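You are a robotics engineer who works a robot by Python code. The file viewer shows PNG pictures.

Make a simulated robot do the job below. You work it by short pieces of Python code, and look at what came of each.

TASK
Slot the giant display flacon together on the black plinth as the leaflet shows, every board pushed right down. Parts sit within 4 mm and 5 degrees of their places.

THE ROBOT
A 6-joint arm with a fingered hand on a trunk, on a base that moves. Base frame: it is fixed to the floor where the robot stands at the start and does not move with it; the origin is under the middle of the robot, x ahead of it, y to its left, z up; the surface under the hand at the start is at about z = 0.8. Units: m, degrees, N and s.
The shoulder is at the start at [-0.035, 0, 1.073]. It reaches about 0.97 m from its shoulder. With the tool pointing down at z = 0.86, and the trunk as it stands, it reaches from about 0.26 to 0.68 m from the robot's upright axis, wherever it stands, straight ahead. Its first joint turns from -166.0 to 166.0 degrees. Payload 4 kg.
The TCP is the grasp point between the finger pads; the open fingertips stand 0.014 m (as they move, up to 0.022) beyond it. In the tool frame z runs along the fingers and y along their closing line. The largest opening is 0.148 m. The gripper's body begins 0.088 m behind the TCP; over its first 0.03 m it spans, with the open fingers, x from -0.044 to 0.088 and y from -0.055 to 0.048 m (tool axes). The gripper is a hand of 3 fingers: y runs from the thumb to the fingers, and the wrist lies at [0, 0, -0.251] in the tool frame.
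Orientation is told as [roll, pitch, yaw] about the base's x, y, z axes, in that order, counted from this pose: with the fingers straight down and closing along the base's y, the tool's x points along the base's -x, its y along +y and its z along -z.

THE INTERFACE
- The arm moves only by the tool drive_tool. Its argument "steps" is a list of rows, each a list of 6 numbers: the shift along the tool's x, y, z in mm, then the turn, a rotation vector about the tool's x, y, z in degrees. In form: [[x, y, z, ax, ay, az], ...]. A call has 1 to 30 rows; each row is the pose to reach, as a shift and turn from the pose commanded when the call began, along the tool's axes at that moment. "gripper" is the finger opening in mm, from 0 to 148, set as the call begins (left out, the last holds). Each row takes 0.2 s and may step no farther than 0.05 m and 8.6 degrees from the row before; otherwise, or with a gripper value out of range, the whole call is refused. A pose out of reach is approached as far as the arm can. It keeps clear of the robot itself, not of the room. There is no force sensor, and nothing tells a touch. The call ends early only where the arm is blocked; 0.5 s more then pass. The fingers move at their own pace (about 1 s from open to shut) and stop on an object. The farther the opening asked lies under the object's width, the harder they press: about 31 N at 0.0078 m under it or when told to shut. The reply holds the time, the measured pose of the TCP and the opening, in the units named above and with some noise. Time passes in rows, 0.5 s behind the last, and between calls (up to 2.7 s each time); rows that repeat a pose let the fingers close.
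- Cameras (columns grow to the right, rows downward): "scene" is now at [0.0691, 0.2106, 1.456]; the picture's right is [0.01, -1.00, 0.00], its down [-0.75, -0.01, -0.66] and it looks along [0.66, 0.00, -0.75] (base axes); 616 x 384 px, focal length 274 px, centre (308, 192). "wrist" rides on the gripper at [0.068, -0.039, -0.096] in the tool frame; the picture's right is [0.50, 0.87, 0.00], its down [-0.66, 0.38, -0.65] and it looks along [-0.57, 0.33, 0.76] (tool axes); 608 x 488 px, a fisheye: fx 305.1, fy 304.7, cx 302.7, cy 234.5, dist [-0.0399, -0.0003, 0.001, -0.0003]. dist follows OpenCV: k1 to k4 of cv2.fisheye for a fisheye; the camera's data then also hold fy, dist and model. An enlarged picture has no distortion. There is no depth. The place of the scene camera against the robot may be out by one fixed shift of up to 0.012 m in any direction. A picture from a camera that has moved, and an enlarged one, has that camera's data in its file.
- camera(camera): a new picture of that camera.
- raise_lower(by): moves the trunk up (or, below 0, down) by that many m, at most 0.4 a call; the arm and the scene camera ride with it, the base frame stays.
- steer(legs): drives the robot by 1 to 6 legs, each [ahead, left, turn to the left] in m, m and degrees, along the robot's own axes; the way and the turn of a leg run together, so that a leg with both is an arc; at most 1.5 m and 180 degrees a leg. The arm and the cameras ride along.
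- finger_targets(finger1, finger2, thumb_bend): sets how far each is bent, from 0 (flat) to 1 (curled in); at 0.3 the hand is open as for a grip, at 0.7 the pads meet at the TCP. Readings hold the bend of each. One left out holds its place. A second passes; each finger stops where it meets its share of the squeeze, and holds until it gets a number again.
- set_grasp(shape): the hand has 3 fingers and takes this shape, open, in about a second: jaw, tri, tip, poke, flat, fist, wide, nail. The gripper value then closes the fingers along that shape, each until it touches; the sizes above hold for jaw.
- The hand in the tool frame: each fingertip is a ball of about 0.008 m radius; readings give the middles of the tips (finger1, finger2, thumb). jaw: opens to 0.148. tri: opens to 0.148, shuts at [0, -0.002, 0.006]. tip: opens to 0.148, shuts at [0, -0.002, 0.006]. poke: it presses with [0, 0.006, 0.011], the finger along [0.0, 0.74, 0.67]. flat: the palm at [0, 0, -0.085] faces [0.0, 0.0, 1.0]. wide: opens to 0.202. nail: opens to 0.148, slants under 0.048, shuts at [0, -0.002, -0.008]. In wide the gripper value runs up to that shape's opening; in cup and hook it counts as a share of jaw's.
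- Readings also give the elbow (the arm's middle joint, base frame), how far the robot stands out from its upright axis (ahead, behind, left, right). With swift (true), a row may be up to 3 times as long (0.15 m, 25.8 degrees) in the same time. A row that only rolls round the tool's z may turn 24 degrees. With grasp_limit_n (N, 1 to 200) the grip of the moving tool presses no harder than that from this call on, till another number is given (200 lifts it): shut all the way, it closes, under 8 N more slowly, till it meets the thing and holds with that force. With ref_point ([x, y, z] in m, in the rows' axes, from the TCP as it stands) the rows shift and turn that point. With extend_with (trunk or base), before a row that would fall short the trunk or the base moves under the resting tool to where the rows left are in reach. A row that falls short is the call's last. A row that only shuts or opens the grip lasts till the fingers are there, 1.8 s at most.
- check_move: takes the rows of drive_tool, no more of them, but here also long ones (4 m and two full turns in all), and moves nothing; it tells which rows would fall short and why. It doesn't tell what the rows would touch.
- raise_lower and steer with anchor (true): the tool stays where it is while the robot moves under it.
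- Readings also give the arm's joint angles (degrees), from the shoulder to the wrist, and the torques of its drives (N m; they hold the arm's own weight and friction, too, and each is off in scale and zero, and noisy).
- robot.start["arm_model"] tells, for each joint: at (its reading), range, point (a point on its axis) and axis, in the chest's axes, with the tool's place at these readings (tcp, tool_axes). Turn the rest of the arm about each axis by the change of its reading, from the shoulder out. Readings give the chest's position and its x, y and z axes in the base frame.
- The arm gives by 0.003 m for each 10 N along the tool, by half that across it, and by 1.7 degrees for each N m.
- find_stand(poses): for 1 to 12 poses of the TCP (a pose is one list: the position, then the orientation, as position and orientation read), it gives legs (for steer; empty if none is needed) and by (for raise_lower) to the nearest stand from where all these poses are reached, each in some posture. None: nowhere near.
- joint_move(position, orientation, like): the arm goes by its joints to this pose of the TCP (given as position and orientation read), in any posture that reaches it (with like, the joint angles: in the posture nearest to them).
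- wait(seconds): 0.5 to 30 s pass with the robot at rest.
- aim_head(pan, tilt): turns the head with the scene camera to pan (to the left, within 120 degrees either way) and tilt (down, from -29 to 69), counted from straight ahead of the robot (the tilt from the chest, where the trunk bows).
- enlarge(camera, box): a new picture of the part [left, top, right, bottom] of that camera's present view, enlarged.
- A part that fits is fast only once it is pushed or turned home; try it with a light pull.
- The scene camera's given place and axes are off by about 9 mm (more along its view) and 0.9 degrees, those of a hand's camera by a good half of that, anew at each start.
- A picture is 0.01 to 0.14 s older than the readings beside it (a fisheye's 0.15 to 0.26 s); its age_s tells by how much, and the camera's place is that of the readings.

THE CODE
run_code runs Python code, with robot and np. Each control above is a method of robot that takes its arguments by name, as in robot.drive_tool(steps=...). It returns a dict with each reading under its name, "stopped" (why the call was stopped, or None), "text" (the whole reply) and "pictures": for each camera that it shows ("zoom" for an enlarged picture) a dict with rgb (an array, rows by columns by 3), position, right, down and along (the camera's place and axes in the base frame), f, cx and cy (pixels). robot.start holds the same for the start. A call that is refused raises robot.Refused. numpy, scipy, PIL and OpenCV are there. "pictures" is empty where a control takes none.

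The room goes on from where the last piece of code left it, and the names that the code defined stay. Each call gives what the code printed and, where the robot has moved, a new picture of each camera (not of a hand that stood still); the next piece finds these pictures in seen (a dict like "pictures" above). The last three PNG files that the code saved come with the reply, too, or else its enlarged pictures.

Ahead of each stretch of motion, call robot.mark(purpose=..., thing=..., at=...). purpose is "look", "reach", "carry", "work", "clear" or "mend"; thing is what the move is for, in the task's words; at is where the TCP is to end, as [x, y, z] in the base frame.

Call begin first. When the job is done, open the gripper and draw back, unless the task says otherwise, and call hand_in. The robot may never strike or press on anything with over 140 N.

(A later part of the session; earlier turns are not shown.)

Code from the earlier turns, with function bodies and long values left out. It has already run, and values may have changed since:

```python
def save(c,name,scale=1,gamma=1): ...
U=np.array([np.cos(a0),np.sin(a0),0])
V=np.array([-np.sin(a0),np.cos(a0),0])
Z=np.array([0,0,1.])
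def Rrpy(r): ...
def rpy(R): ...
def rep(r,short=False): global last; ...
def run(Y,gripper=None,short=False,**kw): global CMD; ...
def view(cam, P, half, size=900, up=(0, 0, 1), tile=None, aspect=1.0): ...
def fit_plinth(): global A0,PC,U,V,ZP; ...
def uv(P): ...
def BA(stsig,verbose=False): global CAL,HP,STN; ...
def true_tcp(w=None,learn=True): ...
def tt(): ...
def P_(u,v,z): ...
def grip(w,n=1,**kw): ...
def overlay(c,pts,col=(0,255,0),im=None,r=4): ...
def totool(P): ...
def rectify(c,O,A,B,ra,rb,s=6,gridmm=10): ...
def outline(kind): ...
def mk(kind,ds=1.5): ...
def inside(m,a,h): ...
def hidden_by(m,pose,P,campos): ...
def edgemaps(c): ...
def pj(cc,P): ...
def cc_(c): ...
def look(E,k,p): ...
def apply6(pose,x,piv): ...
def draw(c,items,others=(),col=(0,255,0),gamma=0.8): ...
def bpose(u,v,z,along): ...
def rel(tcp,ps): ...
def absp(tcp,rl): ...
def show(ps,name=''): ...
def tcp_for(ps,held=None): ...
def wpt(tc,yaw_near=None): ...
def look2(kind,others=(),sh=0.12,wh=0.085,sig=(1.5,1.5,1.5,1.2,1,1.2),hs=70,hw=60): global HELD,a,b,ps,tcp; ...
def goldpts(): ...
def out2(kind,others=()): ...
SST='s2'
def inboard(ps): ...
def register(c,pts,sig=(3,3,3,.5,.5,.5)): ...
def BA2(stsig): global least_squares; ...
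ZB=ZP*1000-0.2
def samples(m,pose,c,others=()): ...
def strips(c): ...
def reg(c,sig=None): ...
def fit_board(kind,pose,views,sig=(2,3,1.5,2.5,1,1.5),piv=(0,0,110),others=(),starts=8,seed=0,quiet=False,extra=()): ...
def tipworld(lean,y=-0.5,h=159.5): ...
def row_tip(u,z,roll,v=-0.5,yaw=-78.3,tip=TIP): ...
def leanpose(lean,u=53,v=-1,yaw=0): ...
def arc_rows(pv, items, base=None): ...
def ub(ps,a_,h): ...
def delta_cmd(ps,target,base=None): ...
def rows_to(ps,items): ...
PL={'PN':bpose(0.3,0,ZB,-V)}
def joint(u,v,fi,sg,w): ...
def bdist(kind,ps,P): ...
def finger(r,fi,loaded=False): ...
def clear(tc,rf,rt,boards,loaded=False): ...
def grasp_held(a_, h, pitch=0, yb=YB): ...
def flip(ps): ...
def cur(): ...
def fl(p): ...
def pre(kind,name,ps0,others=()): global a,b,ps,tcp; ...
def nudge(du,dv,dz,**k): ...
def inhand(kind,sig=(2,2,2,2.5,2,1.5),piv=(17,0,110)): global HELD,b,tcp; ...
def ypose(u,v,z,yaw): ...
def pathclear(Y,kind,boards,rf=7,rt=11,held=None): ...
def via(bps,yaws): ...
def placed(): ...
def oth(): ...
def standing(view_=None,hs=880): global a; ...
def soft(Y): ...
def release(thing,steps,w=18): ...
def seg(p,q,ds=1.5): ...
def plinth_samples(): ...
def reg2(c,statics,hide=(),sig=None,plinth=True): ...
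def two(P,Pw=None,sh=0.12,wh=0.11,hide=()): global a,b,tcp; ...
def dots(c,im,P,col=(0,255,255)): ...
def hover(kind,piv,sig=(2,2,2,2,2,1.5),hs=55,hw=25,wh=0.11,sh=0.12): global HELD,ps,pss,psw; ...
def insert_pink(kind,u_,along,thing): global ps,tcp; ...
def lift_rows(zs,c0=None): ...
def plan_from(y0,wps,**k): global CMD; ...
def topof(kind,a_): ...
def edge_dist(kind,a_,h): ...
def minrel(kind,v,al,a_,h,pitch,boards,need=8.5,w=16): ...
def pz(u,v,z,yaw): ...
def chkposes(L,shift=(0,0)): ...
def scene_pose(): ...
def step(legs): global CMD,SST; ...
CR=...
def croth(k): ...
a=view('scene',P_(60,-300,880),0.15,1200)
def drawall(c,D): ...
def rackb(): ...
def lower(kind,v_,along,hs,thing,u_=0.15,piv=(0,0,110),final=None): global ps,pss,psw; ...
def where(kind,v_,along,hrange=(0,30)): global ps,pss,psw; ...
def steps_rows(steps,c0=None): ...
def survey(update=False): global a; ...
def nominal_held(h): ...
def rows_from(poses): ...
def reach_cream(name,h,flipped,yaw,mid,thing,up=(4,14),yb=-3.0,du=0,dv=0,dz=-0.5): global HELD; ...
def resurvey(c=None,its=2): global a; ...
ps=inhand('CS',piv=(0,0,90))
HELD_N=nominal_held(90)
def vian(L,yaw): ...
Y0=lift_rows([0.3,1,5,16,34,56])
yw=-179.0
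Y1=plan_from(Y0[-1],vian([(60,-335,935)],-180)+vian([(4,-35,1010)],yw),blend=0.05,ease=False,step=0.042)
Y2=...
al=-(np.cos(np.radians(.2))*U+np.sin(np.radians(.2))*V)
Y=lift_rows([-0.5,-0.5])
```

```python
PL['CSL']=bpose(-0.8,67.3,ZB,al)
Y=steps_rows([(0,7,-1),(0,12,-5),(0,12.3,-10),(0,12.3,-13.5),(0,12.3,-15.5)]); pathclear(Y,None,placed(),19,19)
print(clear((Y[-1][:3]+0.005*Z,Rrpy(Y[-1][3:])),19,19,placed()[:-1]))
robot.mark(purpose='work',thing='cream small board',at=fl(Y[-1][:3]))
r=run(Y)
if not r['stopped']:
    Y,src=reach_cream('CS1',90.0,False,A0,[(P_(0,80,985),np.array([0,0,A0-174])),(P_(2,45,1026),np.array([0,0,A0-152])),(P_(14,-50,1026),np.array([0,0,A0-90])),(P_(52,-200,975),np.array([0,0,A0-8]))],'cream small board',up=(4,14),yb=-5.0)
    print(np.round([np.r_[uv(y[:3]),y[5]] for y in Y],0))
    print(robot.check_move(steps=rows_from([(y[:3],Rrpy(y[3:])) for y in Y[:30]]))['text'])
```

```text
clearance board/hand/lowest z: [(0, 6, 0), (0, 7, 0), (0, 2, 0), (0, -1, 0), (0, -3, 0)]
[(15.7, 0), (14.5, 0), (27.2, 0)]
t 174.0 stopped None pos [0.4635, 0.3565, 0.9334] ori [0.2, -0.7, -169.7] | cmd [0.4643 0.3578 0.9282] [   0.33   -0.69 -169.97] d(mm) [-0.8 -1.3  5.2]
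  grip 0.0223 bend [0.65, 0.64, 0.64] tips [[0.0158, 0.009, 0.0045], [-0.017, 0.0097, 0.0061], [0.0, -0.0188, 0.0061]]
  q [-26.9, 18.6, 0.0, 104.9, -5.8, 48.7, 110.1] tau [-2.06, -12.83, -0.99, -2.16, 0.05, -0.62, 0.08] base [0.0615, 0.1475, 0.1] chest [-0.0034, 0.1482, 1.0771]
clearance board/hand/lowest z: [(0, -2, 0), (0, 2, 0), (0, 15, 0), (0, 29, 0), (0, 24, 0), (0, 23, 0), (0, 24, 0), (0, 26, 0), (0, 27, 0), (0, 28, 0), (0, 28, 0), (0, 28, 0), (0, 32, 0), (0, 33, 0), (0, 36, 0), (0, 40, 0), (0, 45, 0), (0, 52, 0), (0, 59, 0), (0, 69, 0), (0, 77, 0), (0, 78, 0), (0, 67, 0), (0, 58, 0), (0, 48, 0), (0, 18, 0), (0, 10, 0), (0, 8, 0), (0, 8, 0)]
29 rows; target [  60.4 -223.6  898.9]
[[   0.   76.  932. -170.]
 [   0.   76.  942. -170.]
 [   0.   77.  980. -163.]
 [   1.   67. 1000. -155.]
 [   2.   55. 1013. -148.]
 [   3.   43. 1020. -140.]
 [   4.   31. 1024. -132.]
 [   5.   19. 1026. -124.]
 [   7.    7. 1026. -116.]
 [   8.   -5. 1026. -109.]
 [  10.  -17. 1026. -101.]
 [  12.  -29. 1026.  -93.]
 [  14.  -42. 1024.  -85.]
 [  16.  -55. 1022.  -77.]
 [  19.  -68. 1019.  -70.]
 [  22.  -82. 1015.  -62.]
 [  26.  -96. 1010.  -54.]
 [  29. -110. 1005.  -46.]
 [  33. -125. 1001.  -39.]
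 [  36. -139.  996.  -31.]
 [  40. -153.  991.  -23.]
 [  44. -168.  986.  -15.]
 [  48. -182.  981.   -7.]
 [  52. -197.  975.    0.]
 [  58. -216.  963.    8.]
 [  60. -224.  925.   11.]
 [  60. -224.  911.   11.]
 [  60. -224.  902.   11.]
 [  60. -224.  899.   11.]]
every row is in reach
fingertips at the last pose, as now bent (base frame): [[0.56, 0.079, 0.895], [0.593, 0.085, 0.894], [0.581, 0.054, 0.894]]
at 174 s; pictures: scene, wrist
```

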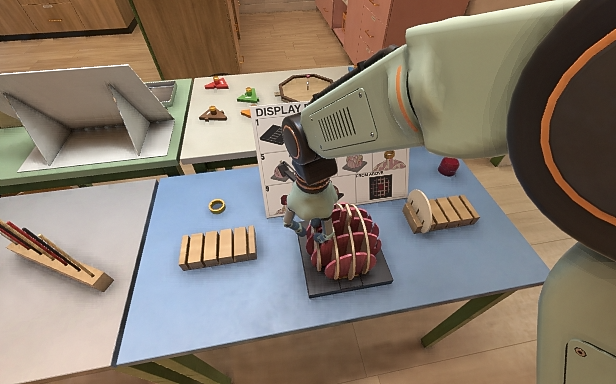

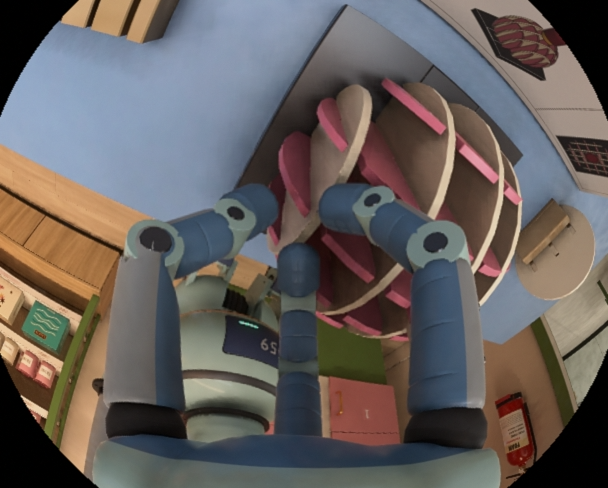

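```python
Y,src=reach_cream('CS1',90.0,False,A0,[(P_(0,80,988),np.array([0,0,A0-174])),(P_(2,45,1026),np.array([0,0,A0-152])),(P_(14,-50,1026),np.array([0,0,A0-90])),(P_(52,-200,975),np.array([0,0,A0-8]))],'cream small board',up=(9,24),yb=-5.0)
robot.mark(purpose='reach',thing='cream small board',at=fl(Y[-1][:3]))
r=run(Y,gripper=44)
pre('CS','CS1',src,croth('CS1'))
keep=ps; resurvey(); save(a,'a.png',gamma=0.8); ps=keep
```

```text
clearance board/hand/lowest z: [(0, -1, 0), (0, 6, 0), (0, 20, 0), (0, 28, 0), (0, 24, 0), (0, 23, 0), (0, 25, 0), (0, 26, 0), (0, 27, 0), (0, 28, 0), (0, 28, 0), (0, 28, 0), (0, 32, 0), (0, 33, 0), (0, 36, 0), (0, 40, 0), (0, 46, 0), (0, 52, 0), (0, 59, 0), (0, 69, 0), (0, 77, 0), (0, 78, 0), (0, 67, 0), (0, 58, 0), (0, 48, 0), (0, 18, 0), (0, 10, 0), (0, 8, 0), (0, 8, 0)]
29 rows; target [  60.4 -223.6  898.9]
t 180.2 stopped None pos [0.5772, 0.0729, 0.8995] ori [-0.1, 0.1, 10.8] | cmd [0.5788 0.0739 0.8989] [ 0.    0.   10.62] d(mm) [-1.6 -1.   0.6]
  grip 0.0431 bend [0.58, 0.58, 0.58] tips [[0.0257, 0.0158, 0.0067], [-0.0256, 0.015, 0.0051], [0.0, -0.0301, 0.0058]]
  q [8.0, 29.2, 0.0, 90.4, 1.6, 50.8, -109.7] tau [-0.74, -20.37, -0.83, -4.43, -0.05, -0.26, 0.06] base [0.0615, 0.1475, 0.1] chest [-0.0029, 0.1485, 1.077]
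fit CS score [178, 178, 178, 178] each [179] of [361] change [ 0.51  0.33  0.06 -0.13 -0.16 -0.  ]
wrist origin uvz [  61.1 -228.5  804.2] up leans (u,v deg) [-0.16  0.13] yaw -0.0
[[-26.8  19.5  89.5]
 [ 24.5  18.8  91. ]
 [ -1.  -26.3  90.3]]
fit CS score [197, 197, 197, 197] each [198] of [475] change [ 0.53  0.06  0.02 -0.66 -0.1   0.12]
scene origin uvz [  61.1 -229.5  804.1] up leans (u,v deg) [-0.1   0.66] yaw 0.12
scene reg [ 1.14 -0.04  0.38 -0.05  0.09  0.05] score 211 from 199 of 246
PN origin uvz [  0.1  -0.6 820. ] up leans (u,v deg) [-0.09  0.07] yaw -89.33
PM4 origin uvz [-33.9  -0.7 820.2] up leans (u,v deg) [-0.12  0.12] yaw -89.34
PM2 origin uvz [ 34.2  -0.7 820.1] up leans (u,v deg) [-0.12  0.14] yaw 90.73
PS1 origin uvz [ 67.9  -0.1 820.1] up leans (u,v deg) [0.07 0.1 ] yaw 90.79
PS5 origin uvz [-67.9  -0.6 820.2] up leans (u,v deg) [-0.14  0.1 ] yaw -89.3
CN origin uvz [ -0.3  -0.2 820.1] up leans (u,v deg) [ 0.03 -0.16] yaw 0.05
CMR origin uvz [  0.2 -34.1 820.1] up leans (u,v deg) [ 0.   -0.37] yaw 0.16
CML origin uvz [ -0.7  33.4 820.1] up leans (u,v deg) [-0.02  0.08] yaw -179.75
CSL origin uvz [ -1.   66.8 820.1] up leans (u,v deg) [0.01 0.37] yaw -179.85
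at 180 s; pictures: scene, wrist, b.png, a.png
```

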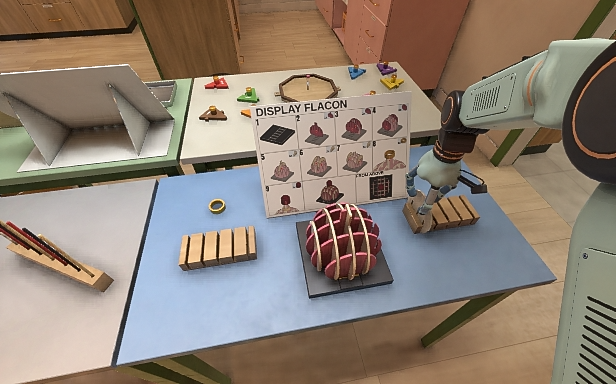

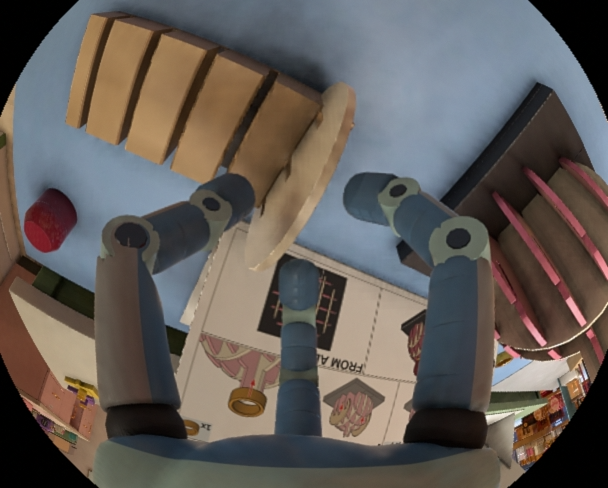

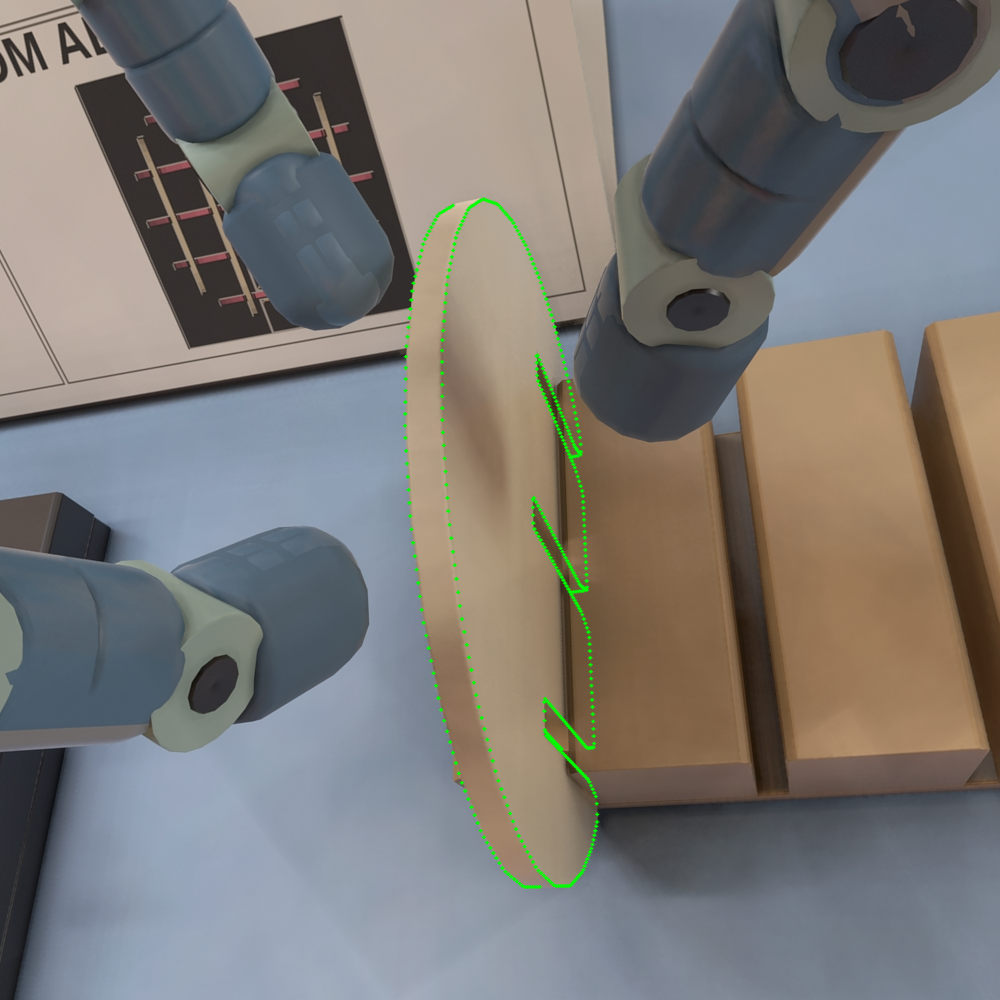

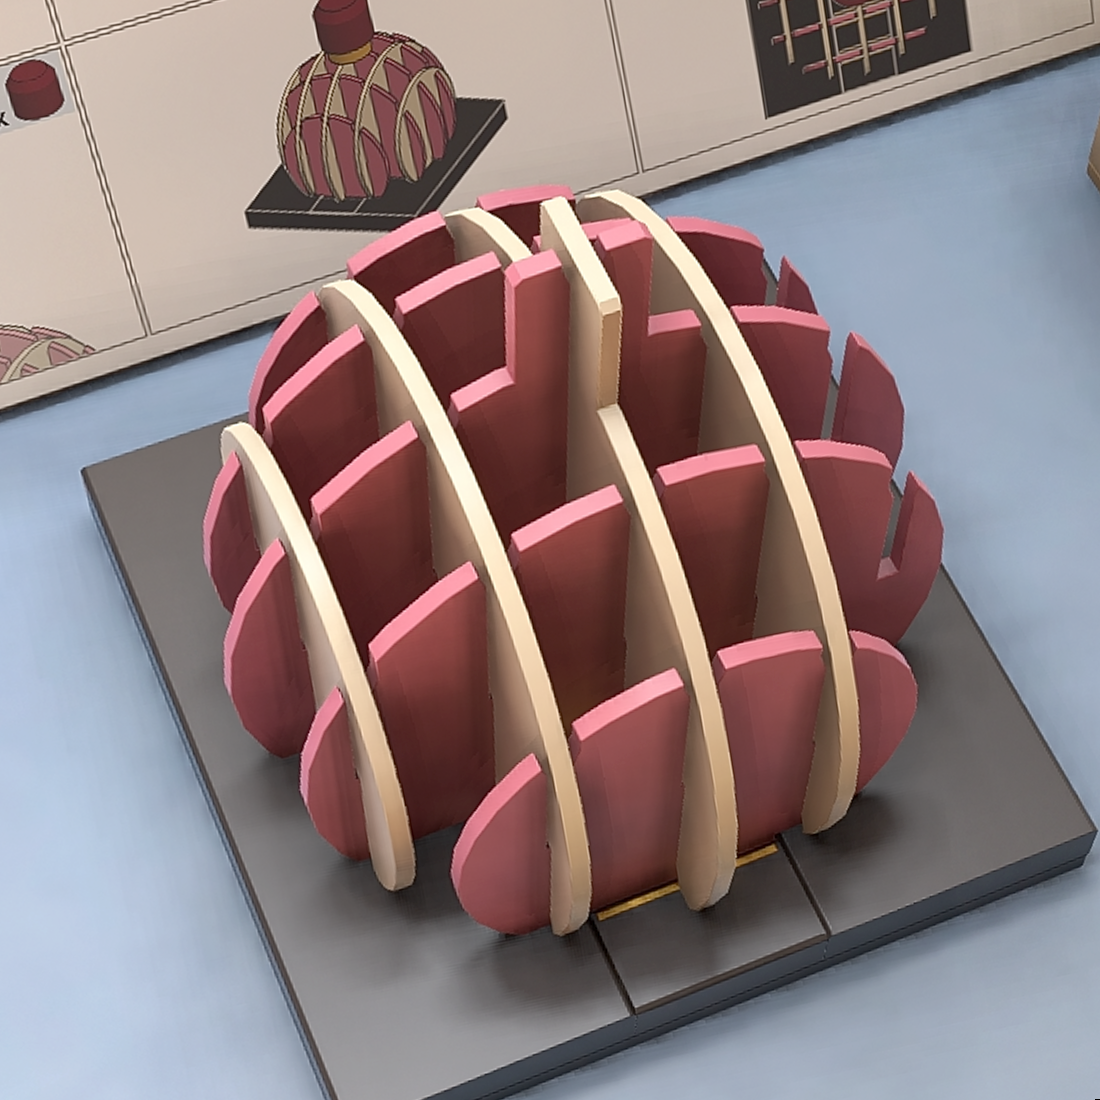

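```python
r=grip(0)
HELD=rel(true_tcp(learn=False),ps)
ps=inhand('CS',piv=(0,0,90))
inb=inboard(ps); ok=(abs(inb[:,2]-90).max()<4) and abs(inb[2,0])<4 and r['gripper_width']>0.002
print('hold ok',ok)
if ok:
    src=CR.pop('CS1'); HELD_N=nominal_held(90); HELD_N[0][1]=-0.0029; print(np.round(HELD_N[0]*1000,1))
    Y0=lift_rows([0.3,1,5,16,34,56])
    Y1=soft(plan_from(Y0[-1],vian([(58,-222,905),(10,-95,948),(1.5,-67.5,935)],0),blend=0.05,ease=False,step=0.038))
    Y=np.vstack([Y0,Y1]); pathclear(Y,'CS',placed()); print(len(Y))
    robot.mark(purpose='carry',thing='cream small board',at=fl(Y[-1][:3]))
    r=run(Y); rep(robot.wait(seconds=0.5),True)
    hover('CS',(0,0,90),hs=0,hw=10,wh=0.11,sh=0.15)
```

```text
t 181.9 stopped None pos [0.5773, 0.0729, 0.8995] ori [-0.1, 0.1, 10.8] | cmd [0.5788 0.0739 0.8989] [ 0.    0.   10.62] d(mm) [-1.5 -1.   0.6]
  grip 0.0073 bend [0.68, 0.69, 0.67] tips [[0.0114, 0.0056, 0.0056], [-0.0076, 0.0052, 0.0055], [0.0005, -0.0141, 0.0063]]
  q [8.0, 29.2, 0.0, 90.5, 1.6, 50.8, -109.7] tau [-0.61, -19.95, -0.85, -5.53, -0.09, -0.3, -0.03] base [0.0615, 0.1475, 0.1] chest [-0.0028, 0.1485, 1.077]
fit CS score [149, 149, 148, 148] each [149] of [366] change [ 0.35  1.26  0.32 -0.99  0.04  0.28]
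wrist origin uvz [  61.4 -228.7  804.5] up leans (u,v deg) [-0.12  1.12] yaw 0.27
[[-12.6   8.2  90.4]
 [  6.4   7.7  90.4]
 [ -1.8 -11.5  89.3]]
hold ok True
[-1.2 -2.9 95.8]
clearance board/hand/lowest z: [(134, 122, 803), (134, 123, 803), (134, 123, 805), (134, 125, 811), (134, 130, 823), (135, 138, 842), (133, 149, 868), (112, 146, 898), (84, 124, 916), (60, 106, 927), (38, 83, 937), (17, 62, 937), (9, 53, 935)]
13
t 184.9 stopped None pos [0.4891, 0.2179, 1.0314] ori [-0.2, 0.1, 10.8] | cmd [0.4904 0.2191 1.0308] [ 0.    0.   10.62] d(mm) [-1.3 -1.2  0.6]
  grip 0.0072 bend [0.71, 0.71, 0.67] tips [[0.005, 0.0043, 0.0035], [-0.0041, 0.0036, 0.0045], [0.0005, -0.0097, 0.0048]]
  q [-9.6, 7.7, 0.0, 102.0, -2.1, 60.8, -90.3] tau [-1.22, -14.5, -0.76, -6.42, -0.07, -0.14, -0.01] base [0.0615, 0.1475, 0.1] chest [-0.0029, 0.1486, 1.077]
t 185.4 stopped None pos [0.4884, 0.2173, 1.0321] ori [-0.1, 0.1, 10.8] | cmd [0.4904 0.2191 1.0308] [ 0.    0.   10.62] d(mm) [-2.  -1.8  1.3]
expected origin uvz [ -0.8 -71.6 936.7] up leans (u,v deg) [-0.05  1.16] yaw 0.24
scene reg [ 1.13  0.01  0.55 -0.04  0.09  0.05] score 2424 from 2414 of 3271
wrist reg [ 1.03  1.18 -1.41  0.21 -0.02  0.08] score 1277 from 455 of 2259
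fit CS score [218, 218, 217, 217] each [219] of [361] change [ 0.76  1.04  1.34  0.7  -0.07  0.41]
wrist origin uvz [  0.  -69.4 938. ] up leans (u,v deg) [-0.12  0.46] yaw 0.65
fit CS score [266, 266, 266, 266] each [267] of [419] change [ 0.47 -0.29 -0.05 -0.19  0.07 -0.05]
scene origin uvz [  0.4 -69.9 938. ] up leans (u,v deg) [-0.06  0.65] yaw 0.6
mean origin uvz [  0.2 -69.6 938. ] up leans (u,v deg) [-0.09  0.55] yaw 0.63
tips in board [[-5.6, 7.3, 89.9], [3.4, 6.5, 88.8], [-1.3, -6.8, 88.4]] tcp seen minus cmd [-1.2 -1.2  0.5]
at 185 s; pictures: scene, wrist, a.png, b.png
```

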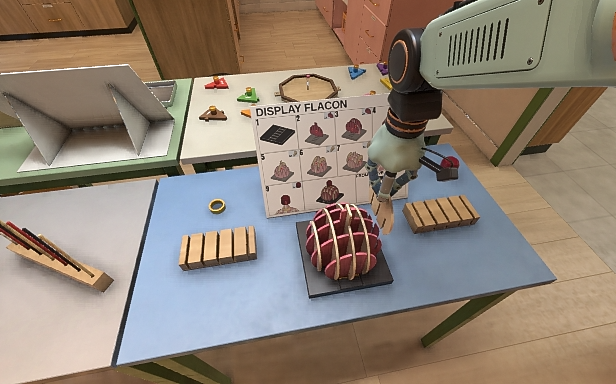

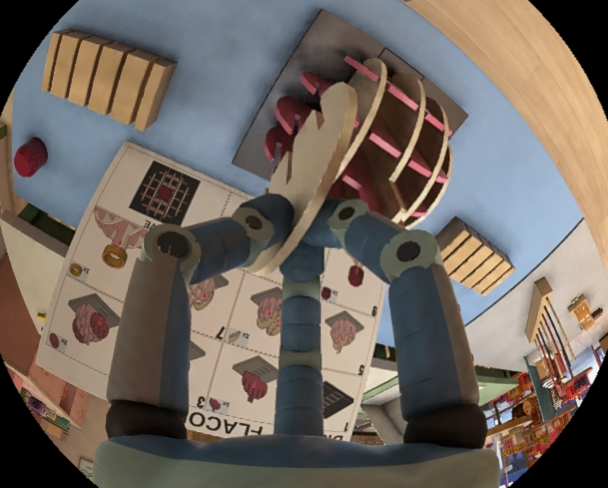

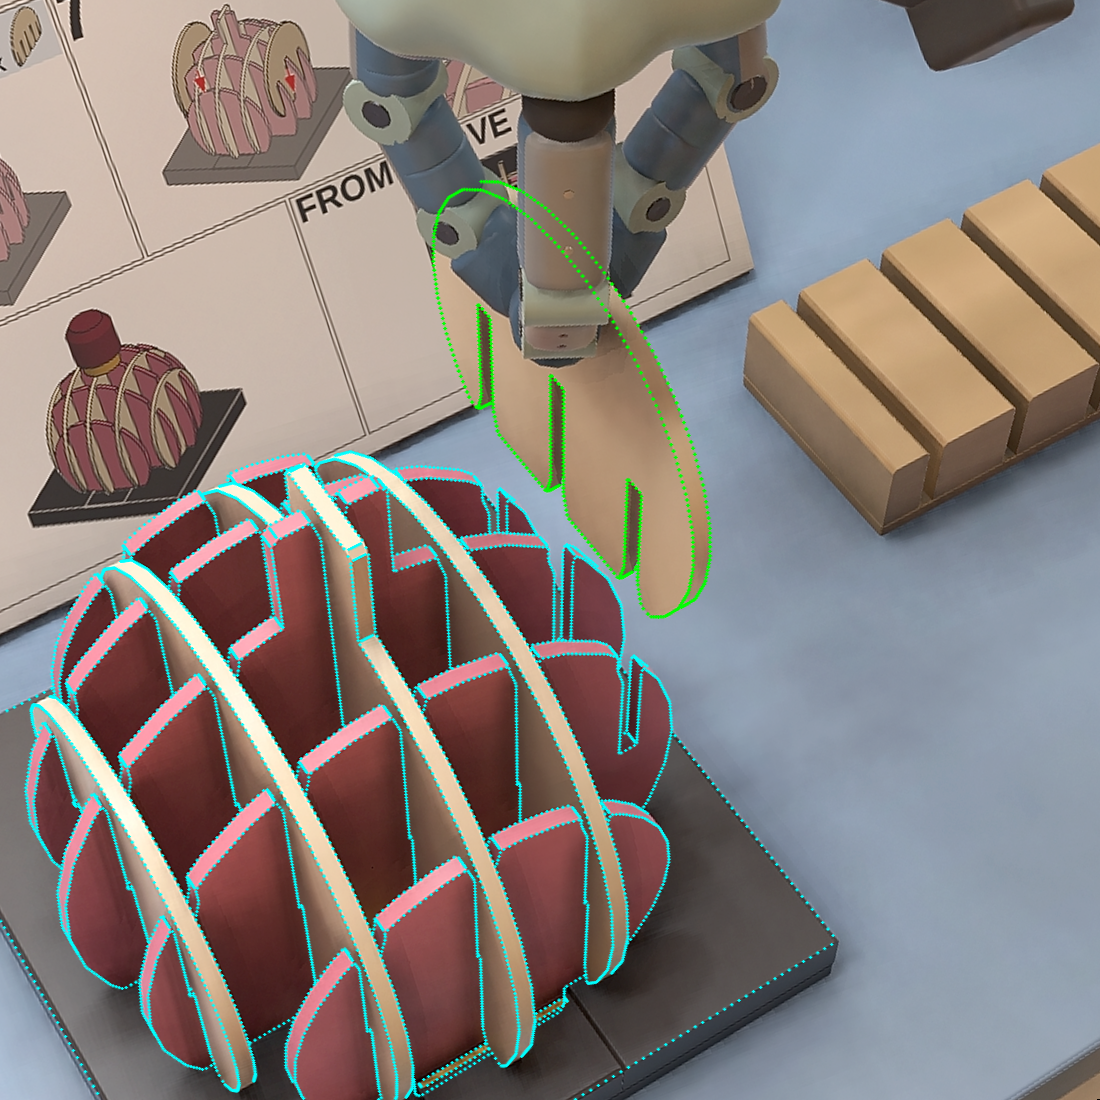

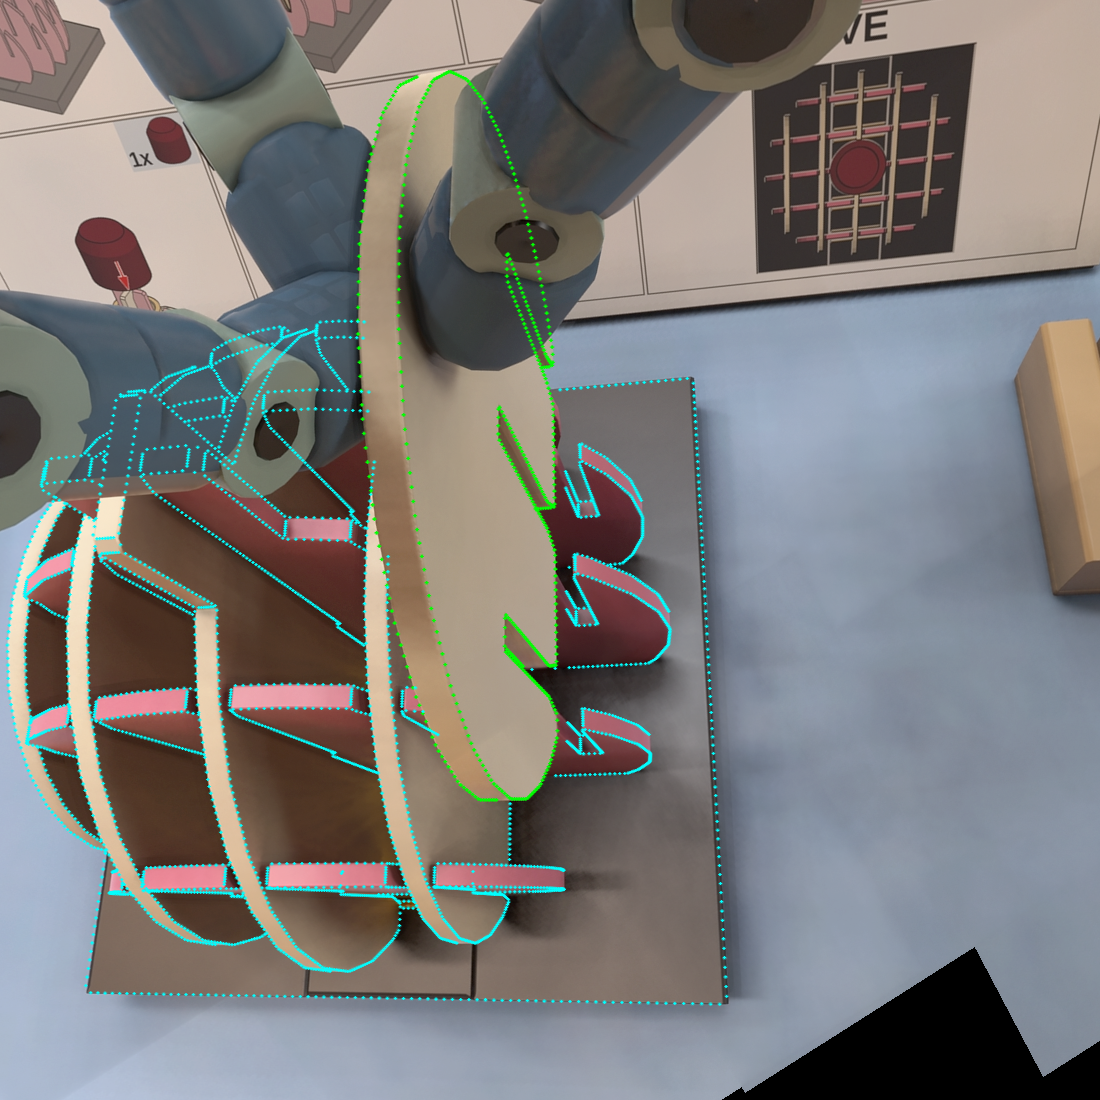

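```python
r=lower('CS',-68.5,U,(116,113,109,104,99,93,86,78,68,59,53,48,43,38,32.5,29.5),'cream small board',piv=(0,0,90),u_=0.8)
```

```text
clearance board/hand/lowest z: [(9, 52, 936), (6, 50, 933), (4, 47, 929), (1, 44, 924), (1, 42, 919), (0, 39, 913), (-1, 36, 906), (-1, 33, 898), (-1, 31, 888), (-1, 24, 879), (-1, 19, 873), (-1, 14, 868), (-2, 10, 863), (-2, 6, 858), (-2, 2, 852), (-2, 0, 849)]
t 188.8 stopped None pos [0.4911, 0.2176, 0.9435] ori [0.4, 0.1, 10.3] | cmd [0.4911 0.2195 0.9425] [ 0.55  0.09 10.  ] d(mm) [-0.  -1.9  1. ]
  grip 0.0072 bend [0.71, 0.71, 0.67] tips [[0.005, 0.0043, 0.0035], [-0.0041, 0.0036, 0.0045], [0.0005, -0.0097, 0.0048]]
  q [-8.9, 14.5, 0.0, 108.1, -1.4, 47.9, -90.6] tau [-1.47, -15.86, -1.16, -5.32, -0.15, -0.32, 0.02] base [0.0615, 0.1475, 0.1] chest [-0.0028, 0.1486, 1.077]
expected origin uvz [  1.  -69.6 851.3] up leans (u,v deg) [0.   0.12] yaw 0.18
scene reg [ 1.09 -0.1   0.43 -0.03  0.09  0.04] score 2087 from 2004 of 2855
wrist reg [-0.02  0.43  0.97  0.16 -0.15 -0.04] score 941 from 386 of 1653
fit CS score [164, 164, 164, 164] each [165] of [245] change [ 0.17  0.64  1.26  0.25 -0.19  0.06]
wrist origin uvz [  1.4 -68.6 852.5] up leans (u,v deg) [-0.19 -0.13] yaw 0.24
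fit CS score [106, 106, 106, 105] each [108] of [218] change [-0.77  0.51 -0.39 -0.3   0.33 -0.12]
scene origin uvz [  0.3 -68.4 852.1] up leans (u,v deg) [0.14 0.17] yaw 0.12
mean origin uvz [  0.9 -68.5 852.3] up leans (u,v deg) [-0.02  0.02] yaw 0.18
tips in board [[-5.4, 7.2, 89.9], [3.7, 6.4, 88.8], [-1.0, -6.8, 88.4]] tcp seen minus cmd [-0.3 -1.5  3.4]
at 189 s; pictures: scene, wrist, a.png, b.png
```

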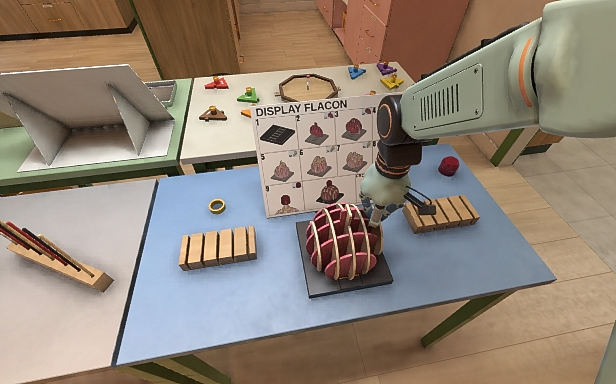

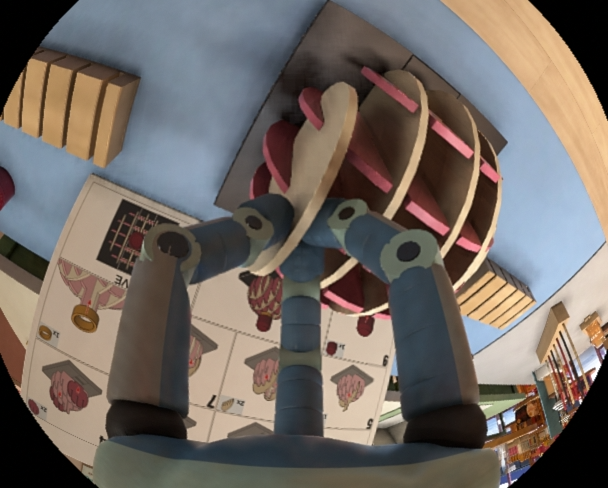

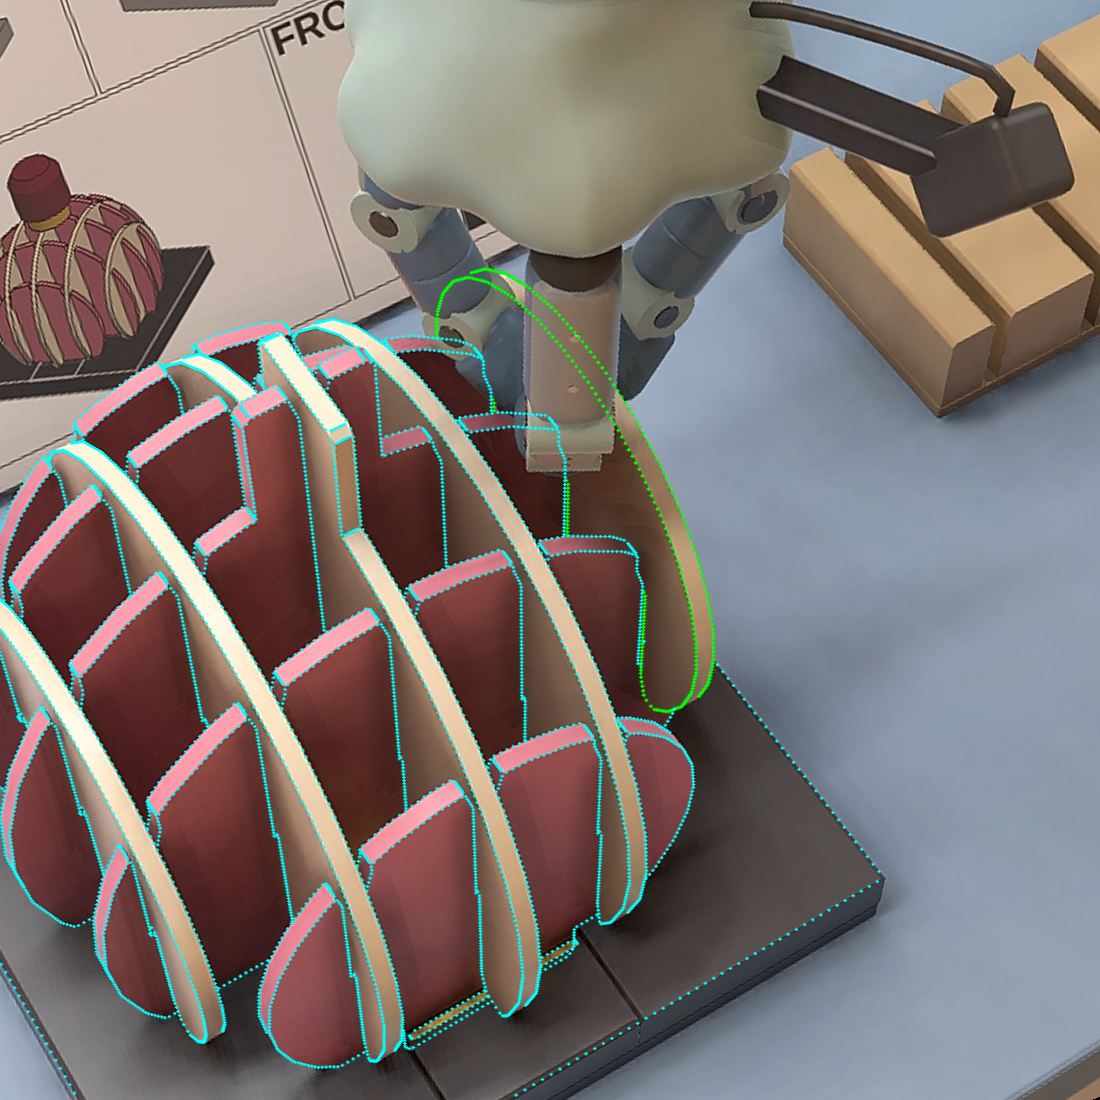

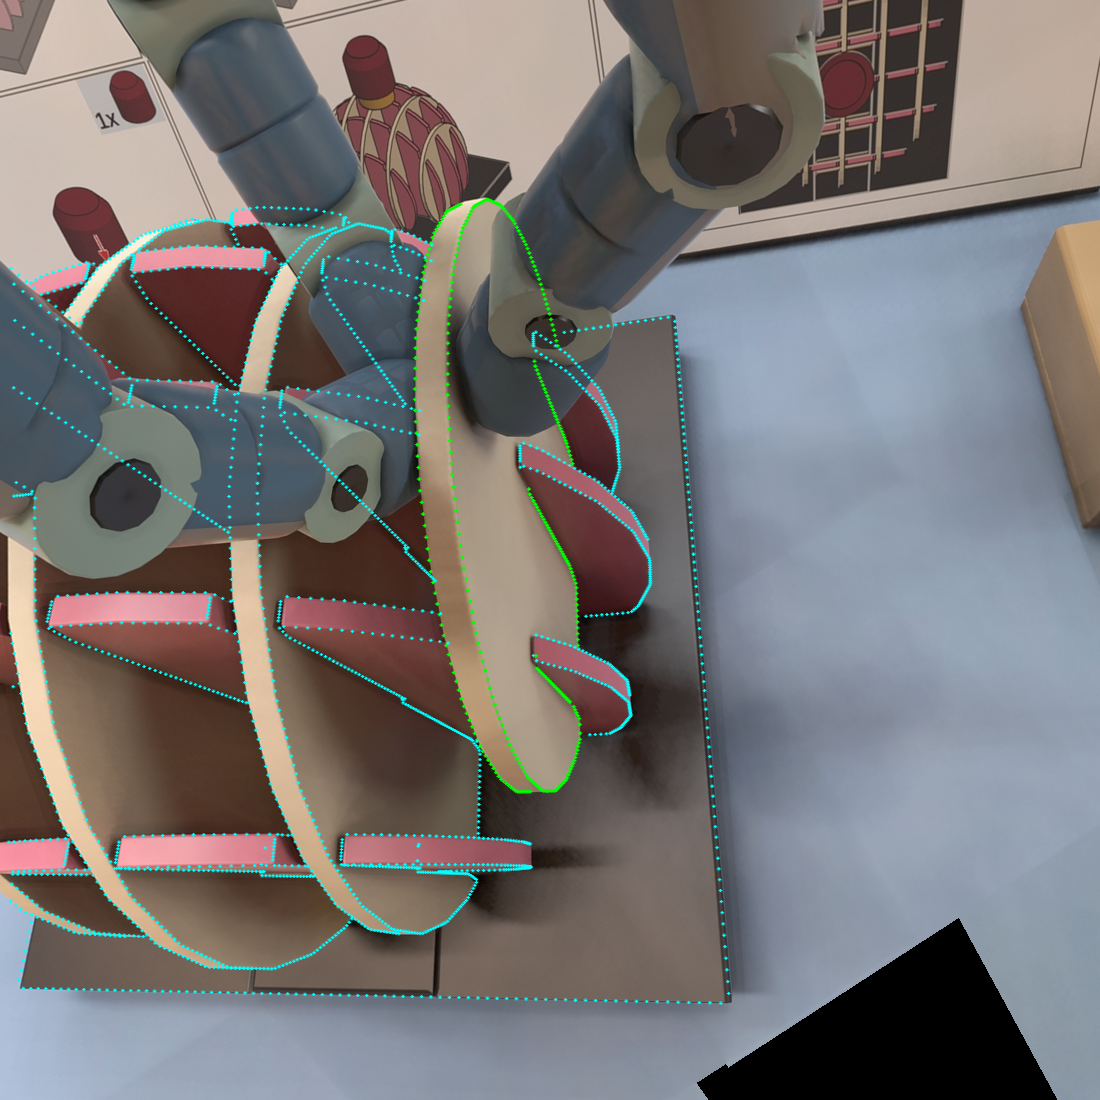

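```python
Y=lift_rows([0.0,0.0])
robot.mark(purpose='work',thing='cream small board',at=fl(Y[-1][:3]))
r=run(Y,gripper=22)
where('CS',-68.5,U,(0,34))
ringv=view('scene',P_(204,313,807),0.04,900); ringv['st']=SST
capv=view('scene',P_(230,-420,822),0.05,900); capv['st']=SST
save(np.hstack([ringv['rgb'],capv['rgb']]),'c.png',gamma=0.8)
```

```text
t 190.0 stopped None pos [0.491, 0.2174, 0.943] ori [0.4, 0.0, 10.3] | cmd [0.4911 0.2195 0.9425] [ 0.55  0.09 10.  ] d(mm) [-0.1 -2.1  0.5]
  grip 0.0227 bend [0.65, 0.64, 0.64] tips [[0.0165, 0.008, 0.0061], [-0.017, 0.0098, 0.0066], [-0.0003, -0.0186, 0.0063]]
  q [-8.8, 14.5, 0.0, 108.2, -1.4, 47.8, -90.7] tau [-1.5, -16.56, -0.83, -4.91, -0.04, -0.21, 0.07] base [0.0615, 0.1475, 0.1] chest [-0.0029, 0.1485, 1.077]
scene reg [ 0.99 -0.29  0.54 -0.01  0.08  0.01] score 1947 from 1661 of 2922
wrist reg [ 0.57 -0.2  -1.31  0.18  0.07 -0.1 ] score 853 from 527 of 1743
height scan [(np.float64(0.0), np.float64(0.82)), (np.float64(1.0), np.float64(0.7)), (np.float64(2.0), np.float64(0.5)), (np.float64(3.0), np.float64(0.4)), (np.float64(4.0), np.float64(0.34))]
fit CS score [143, 143, 143, 143] each [146] of [203] change [ 1.03 -0.05 -0.46  0.04  0.27  0.25]
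wrist origin uvz [  0.9 -68.5 819.7] up leans (u,v deg) [ 0.27 -0.04] yaw 0.25
fit CS score [73, 72, 72, 72] each [74] of [158] change [ 0.41  0.03  0.26 -0.06 -0.35  0.16]
scene origin uvz [  1.  -68.5 820.4] up leans (u,v deg) [-0.35  0.06] yaw 0.16
at 190 s; pictures: scene, wrist, a.png, b.png, c.png
```

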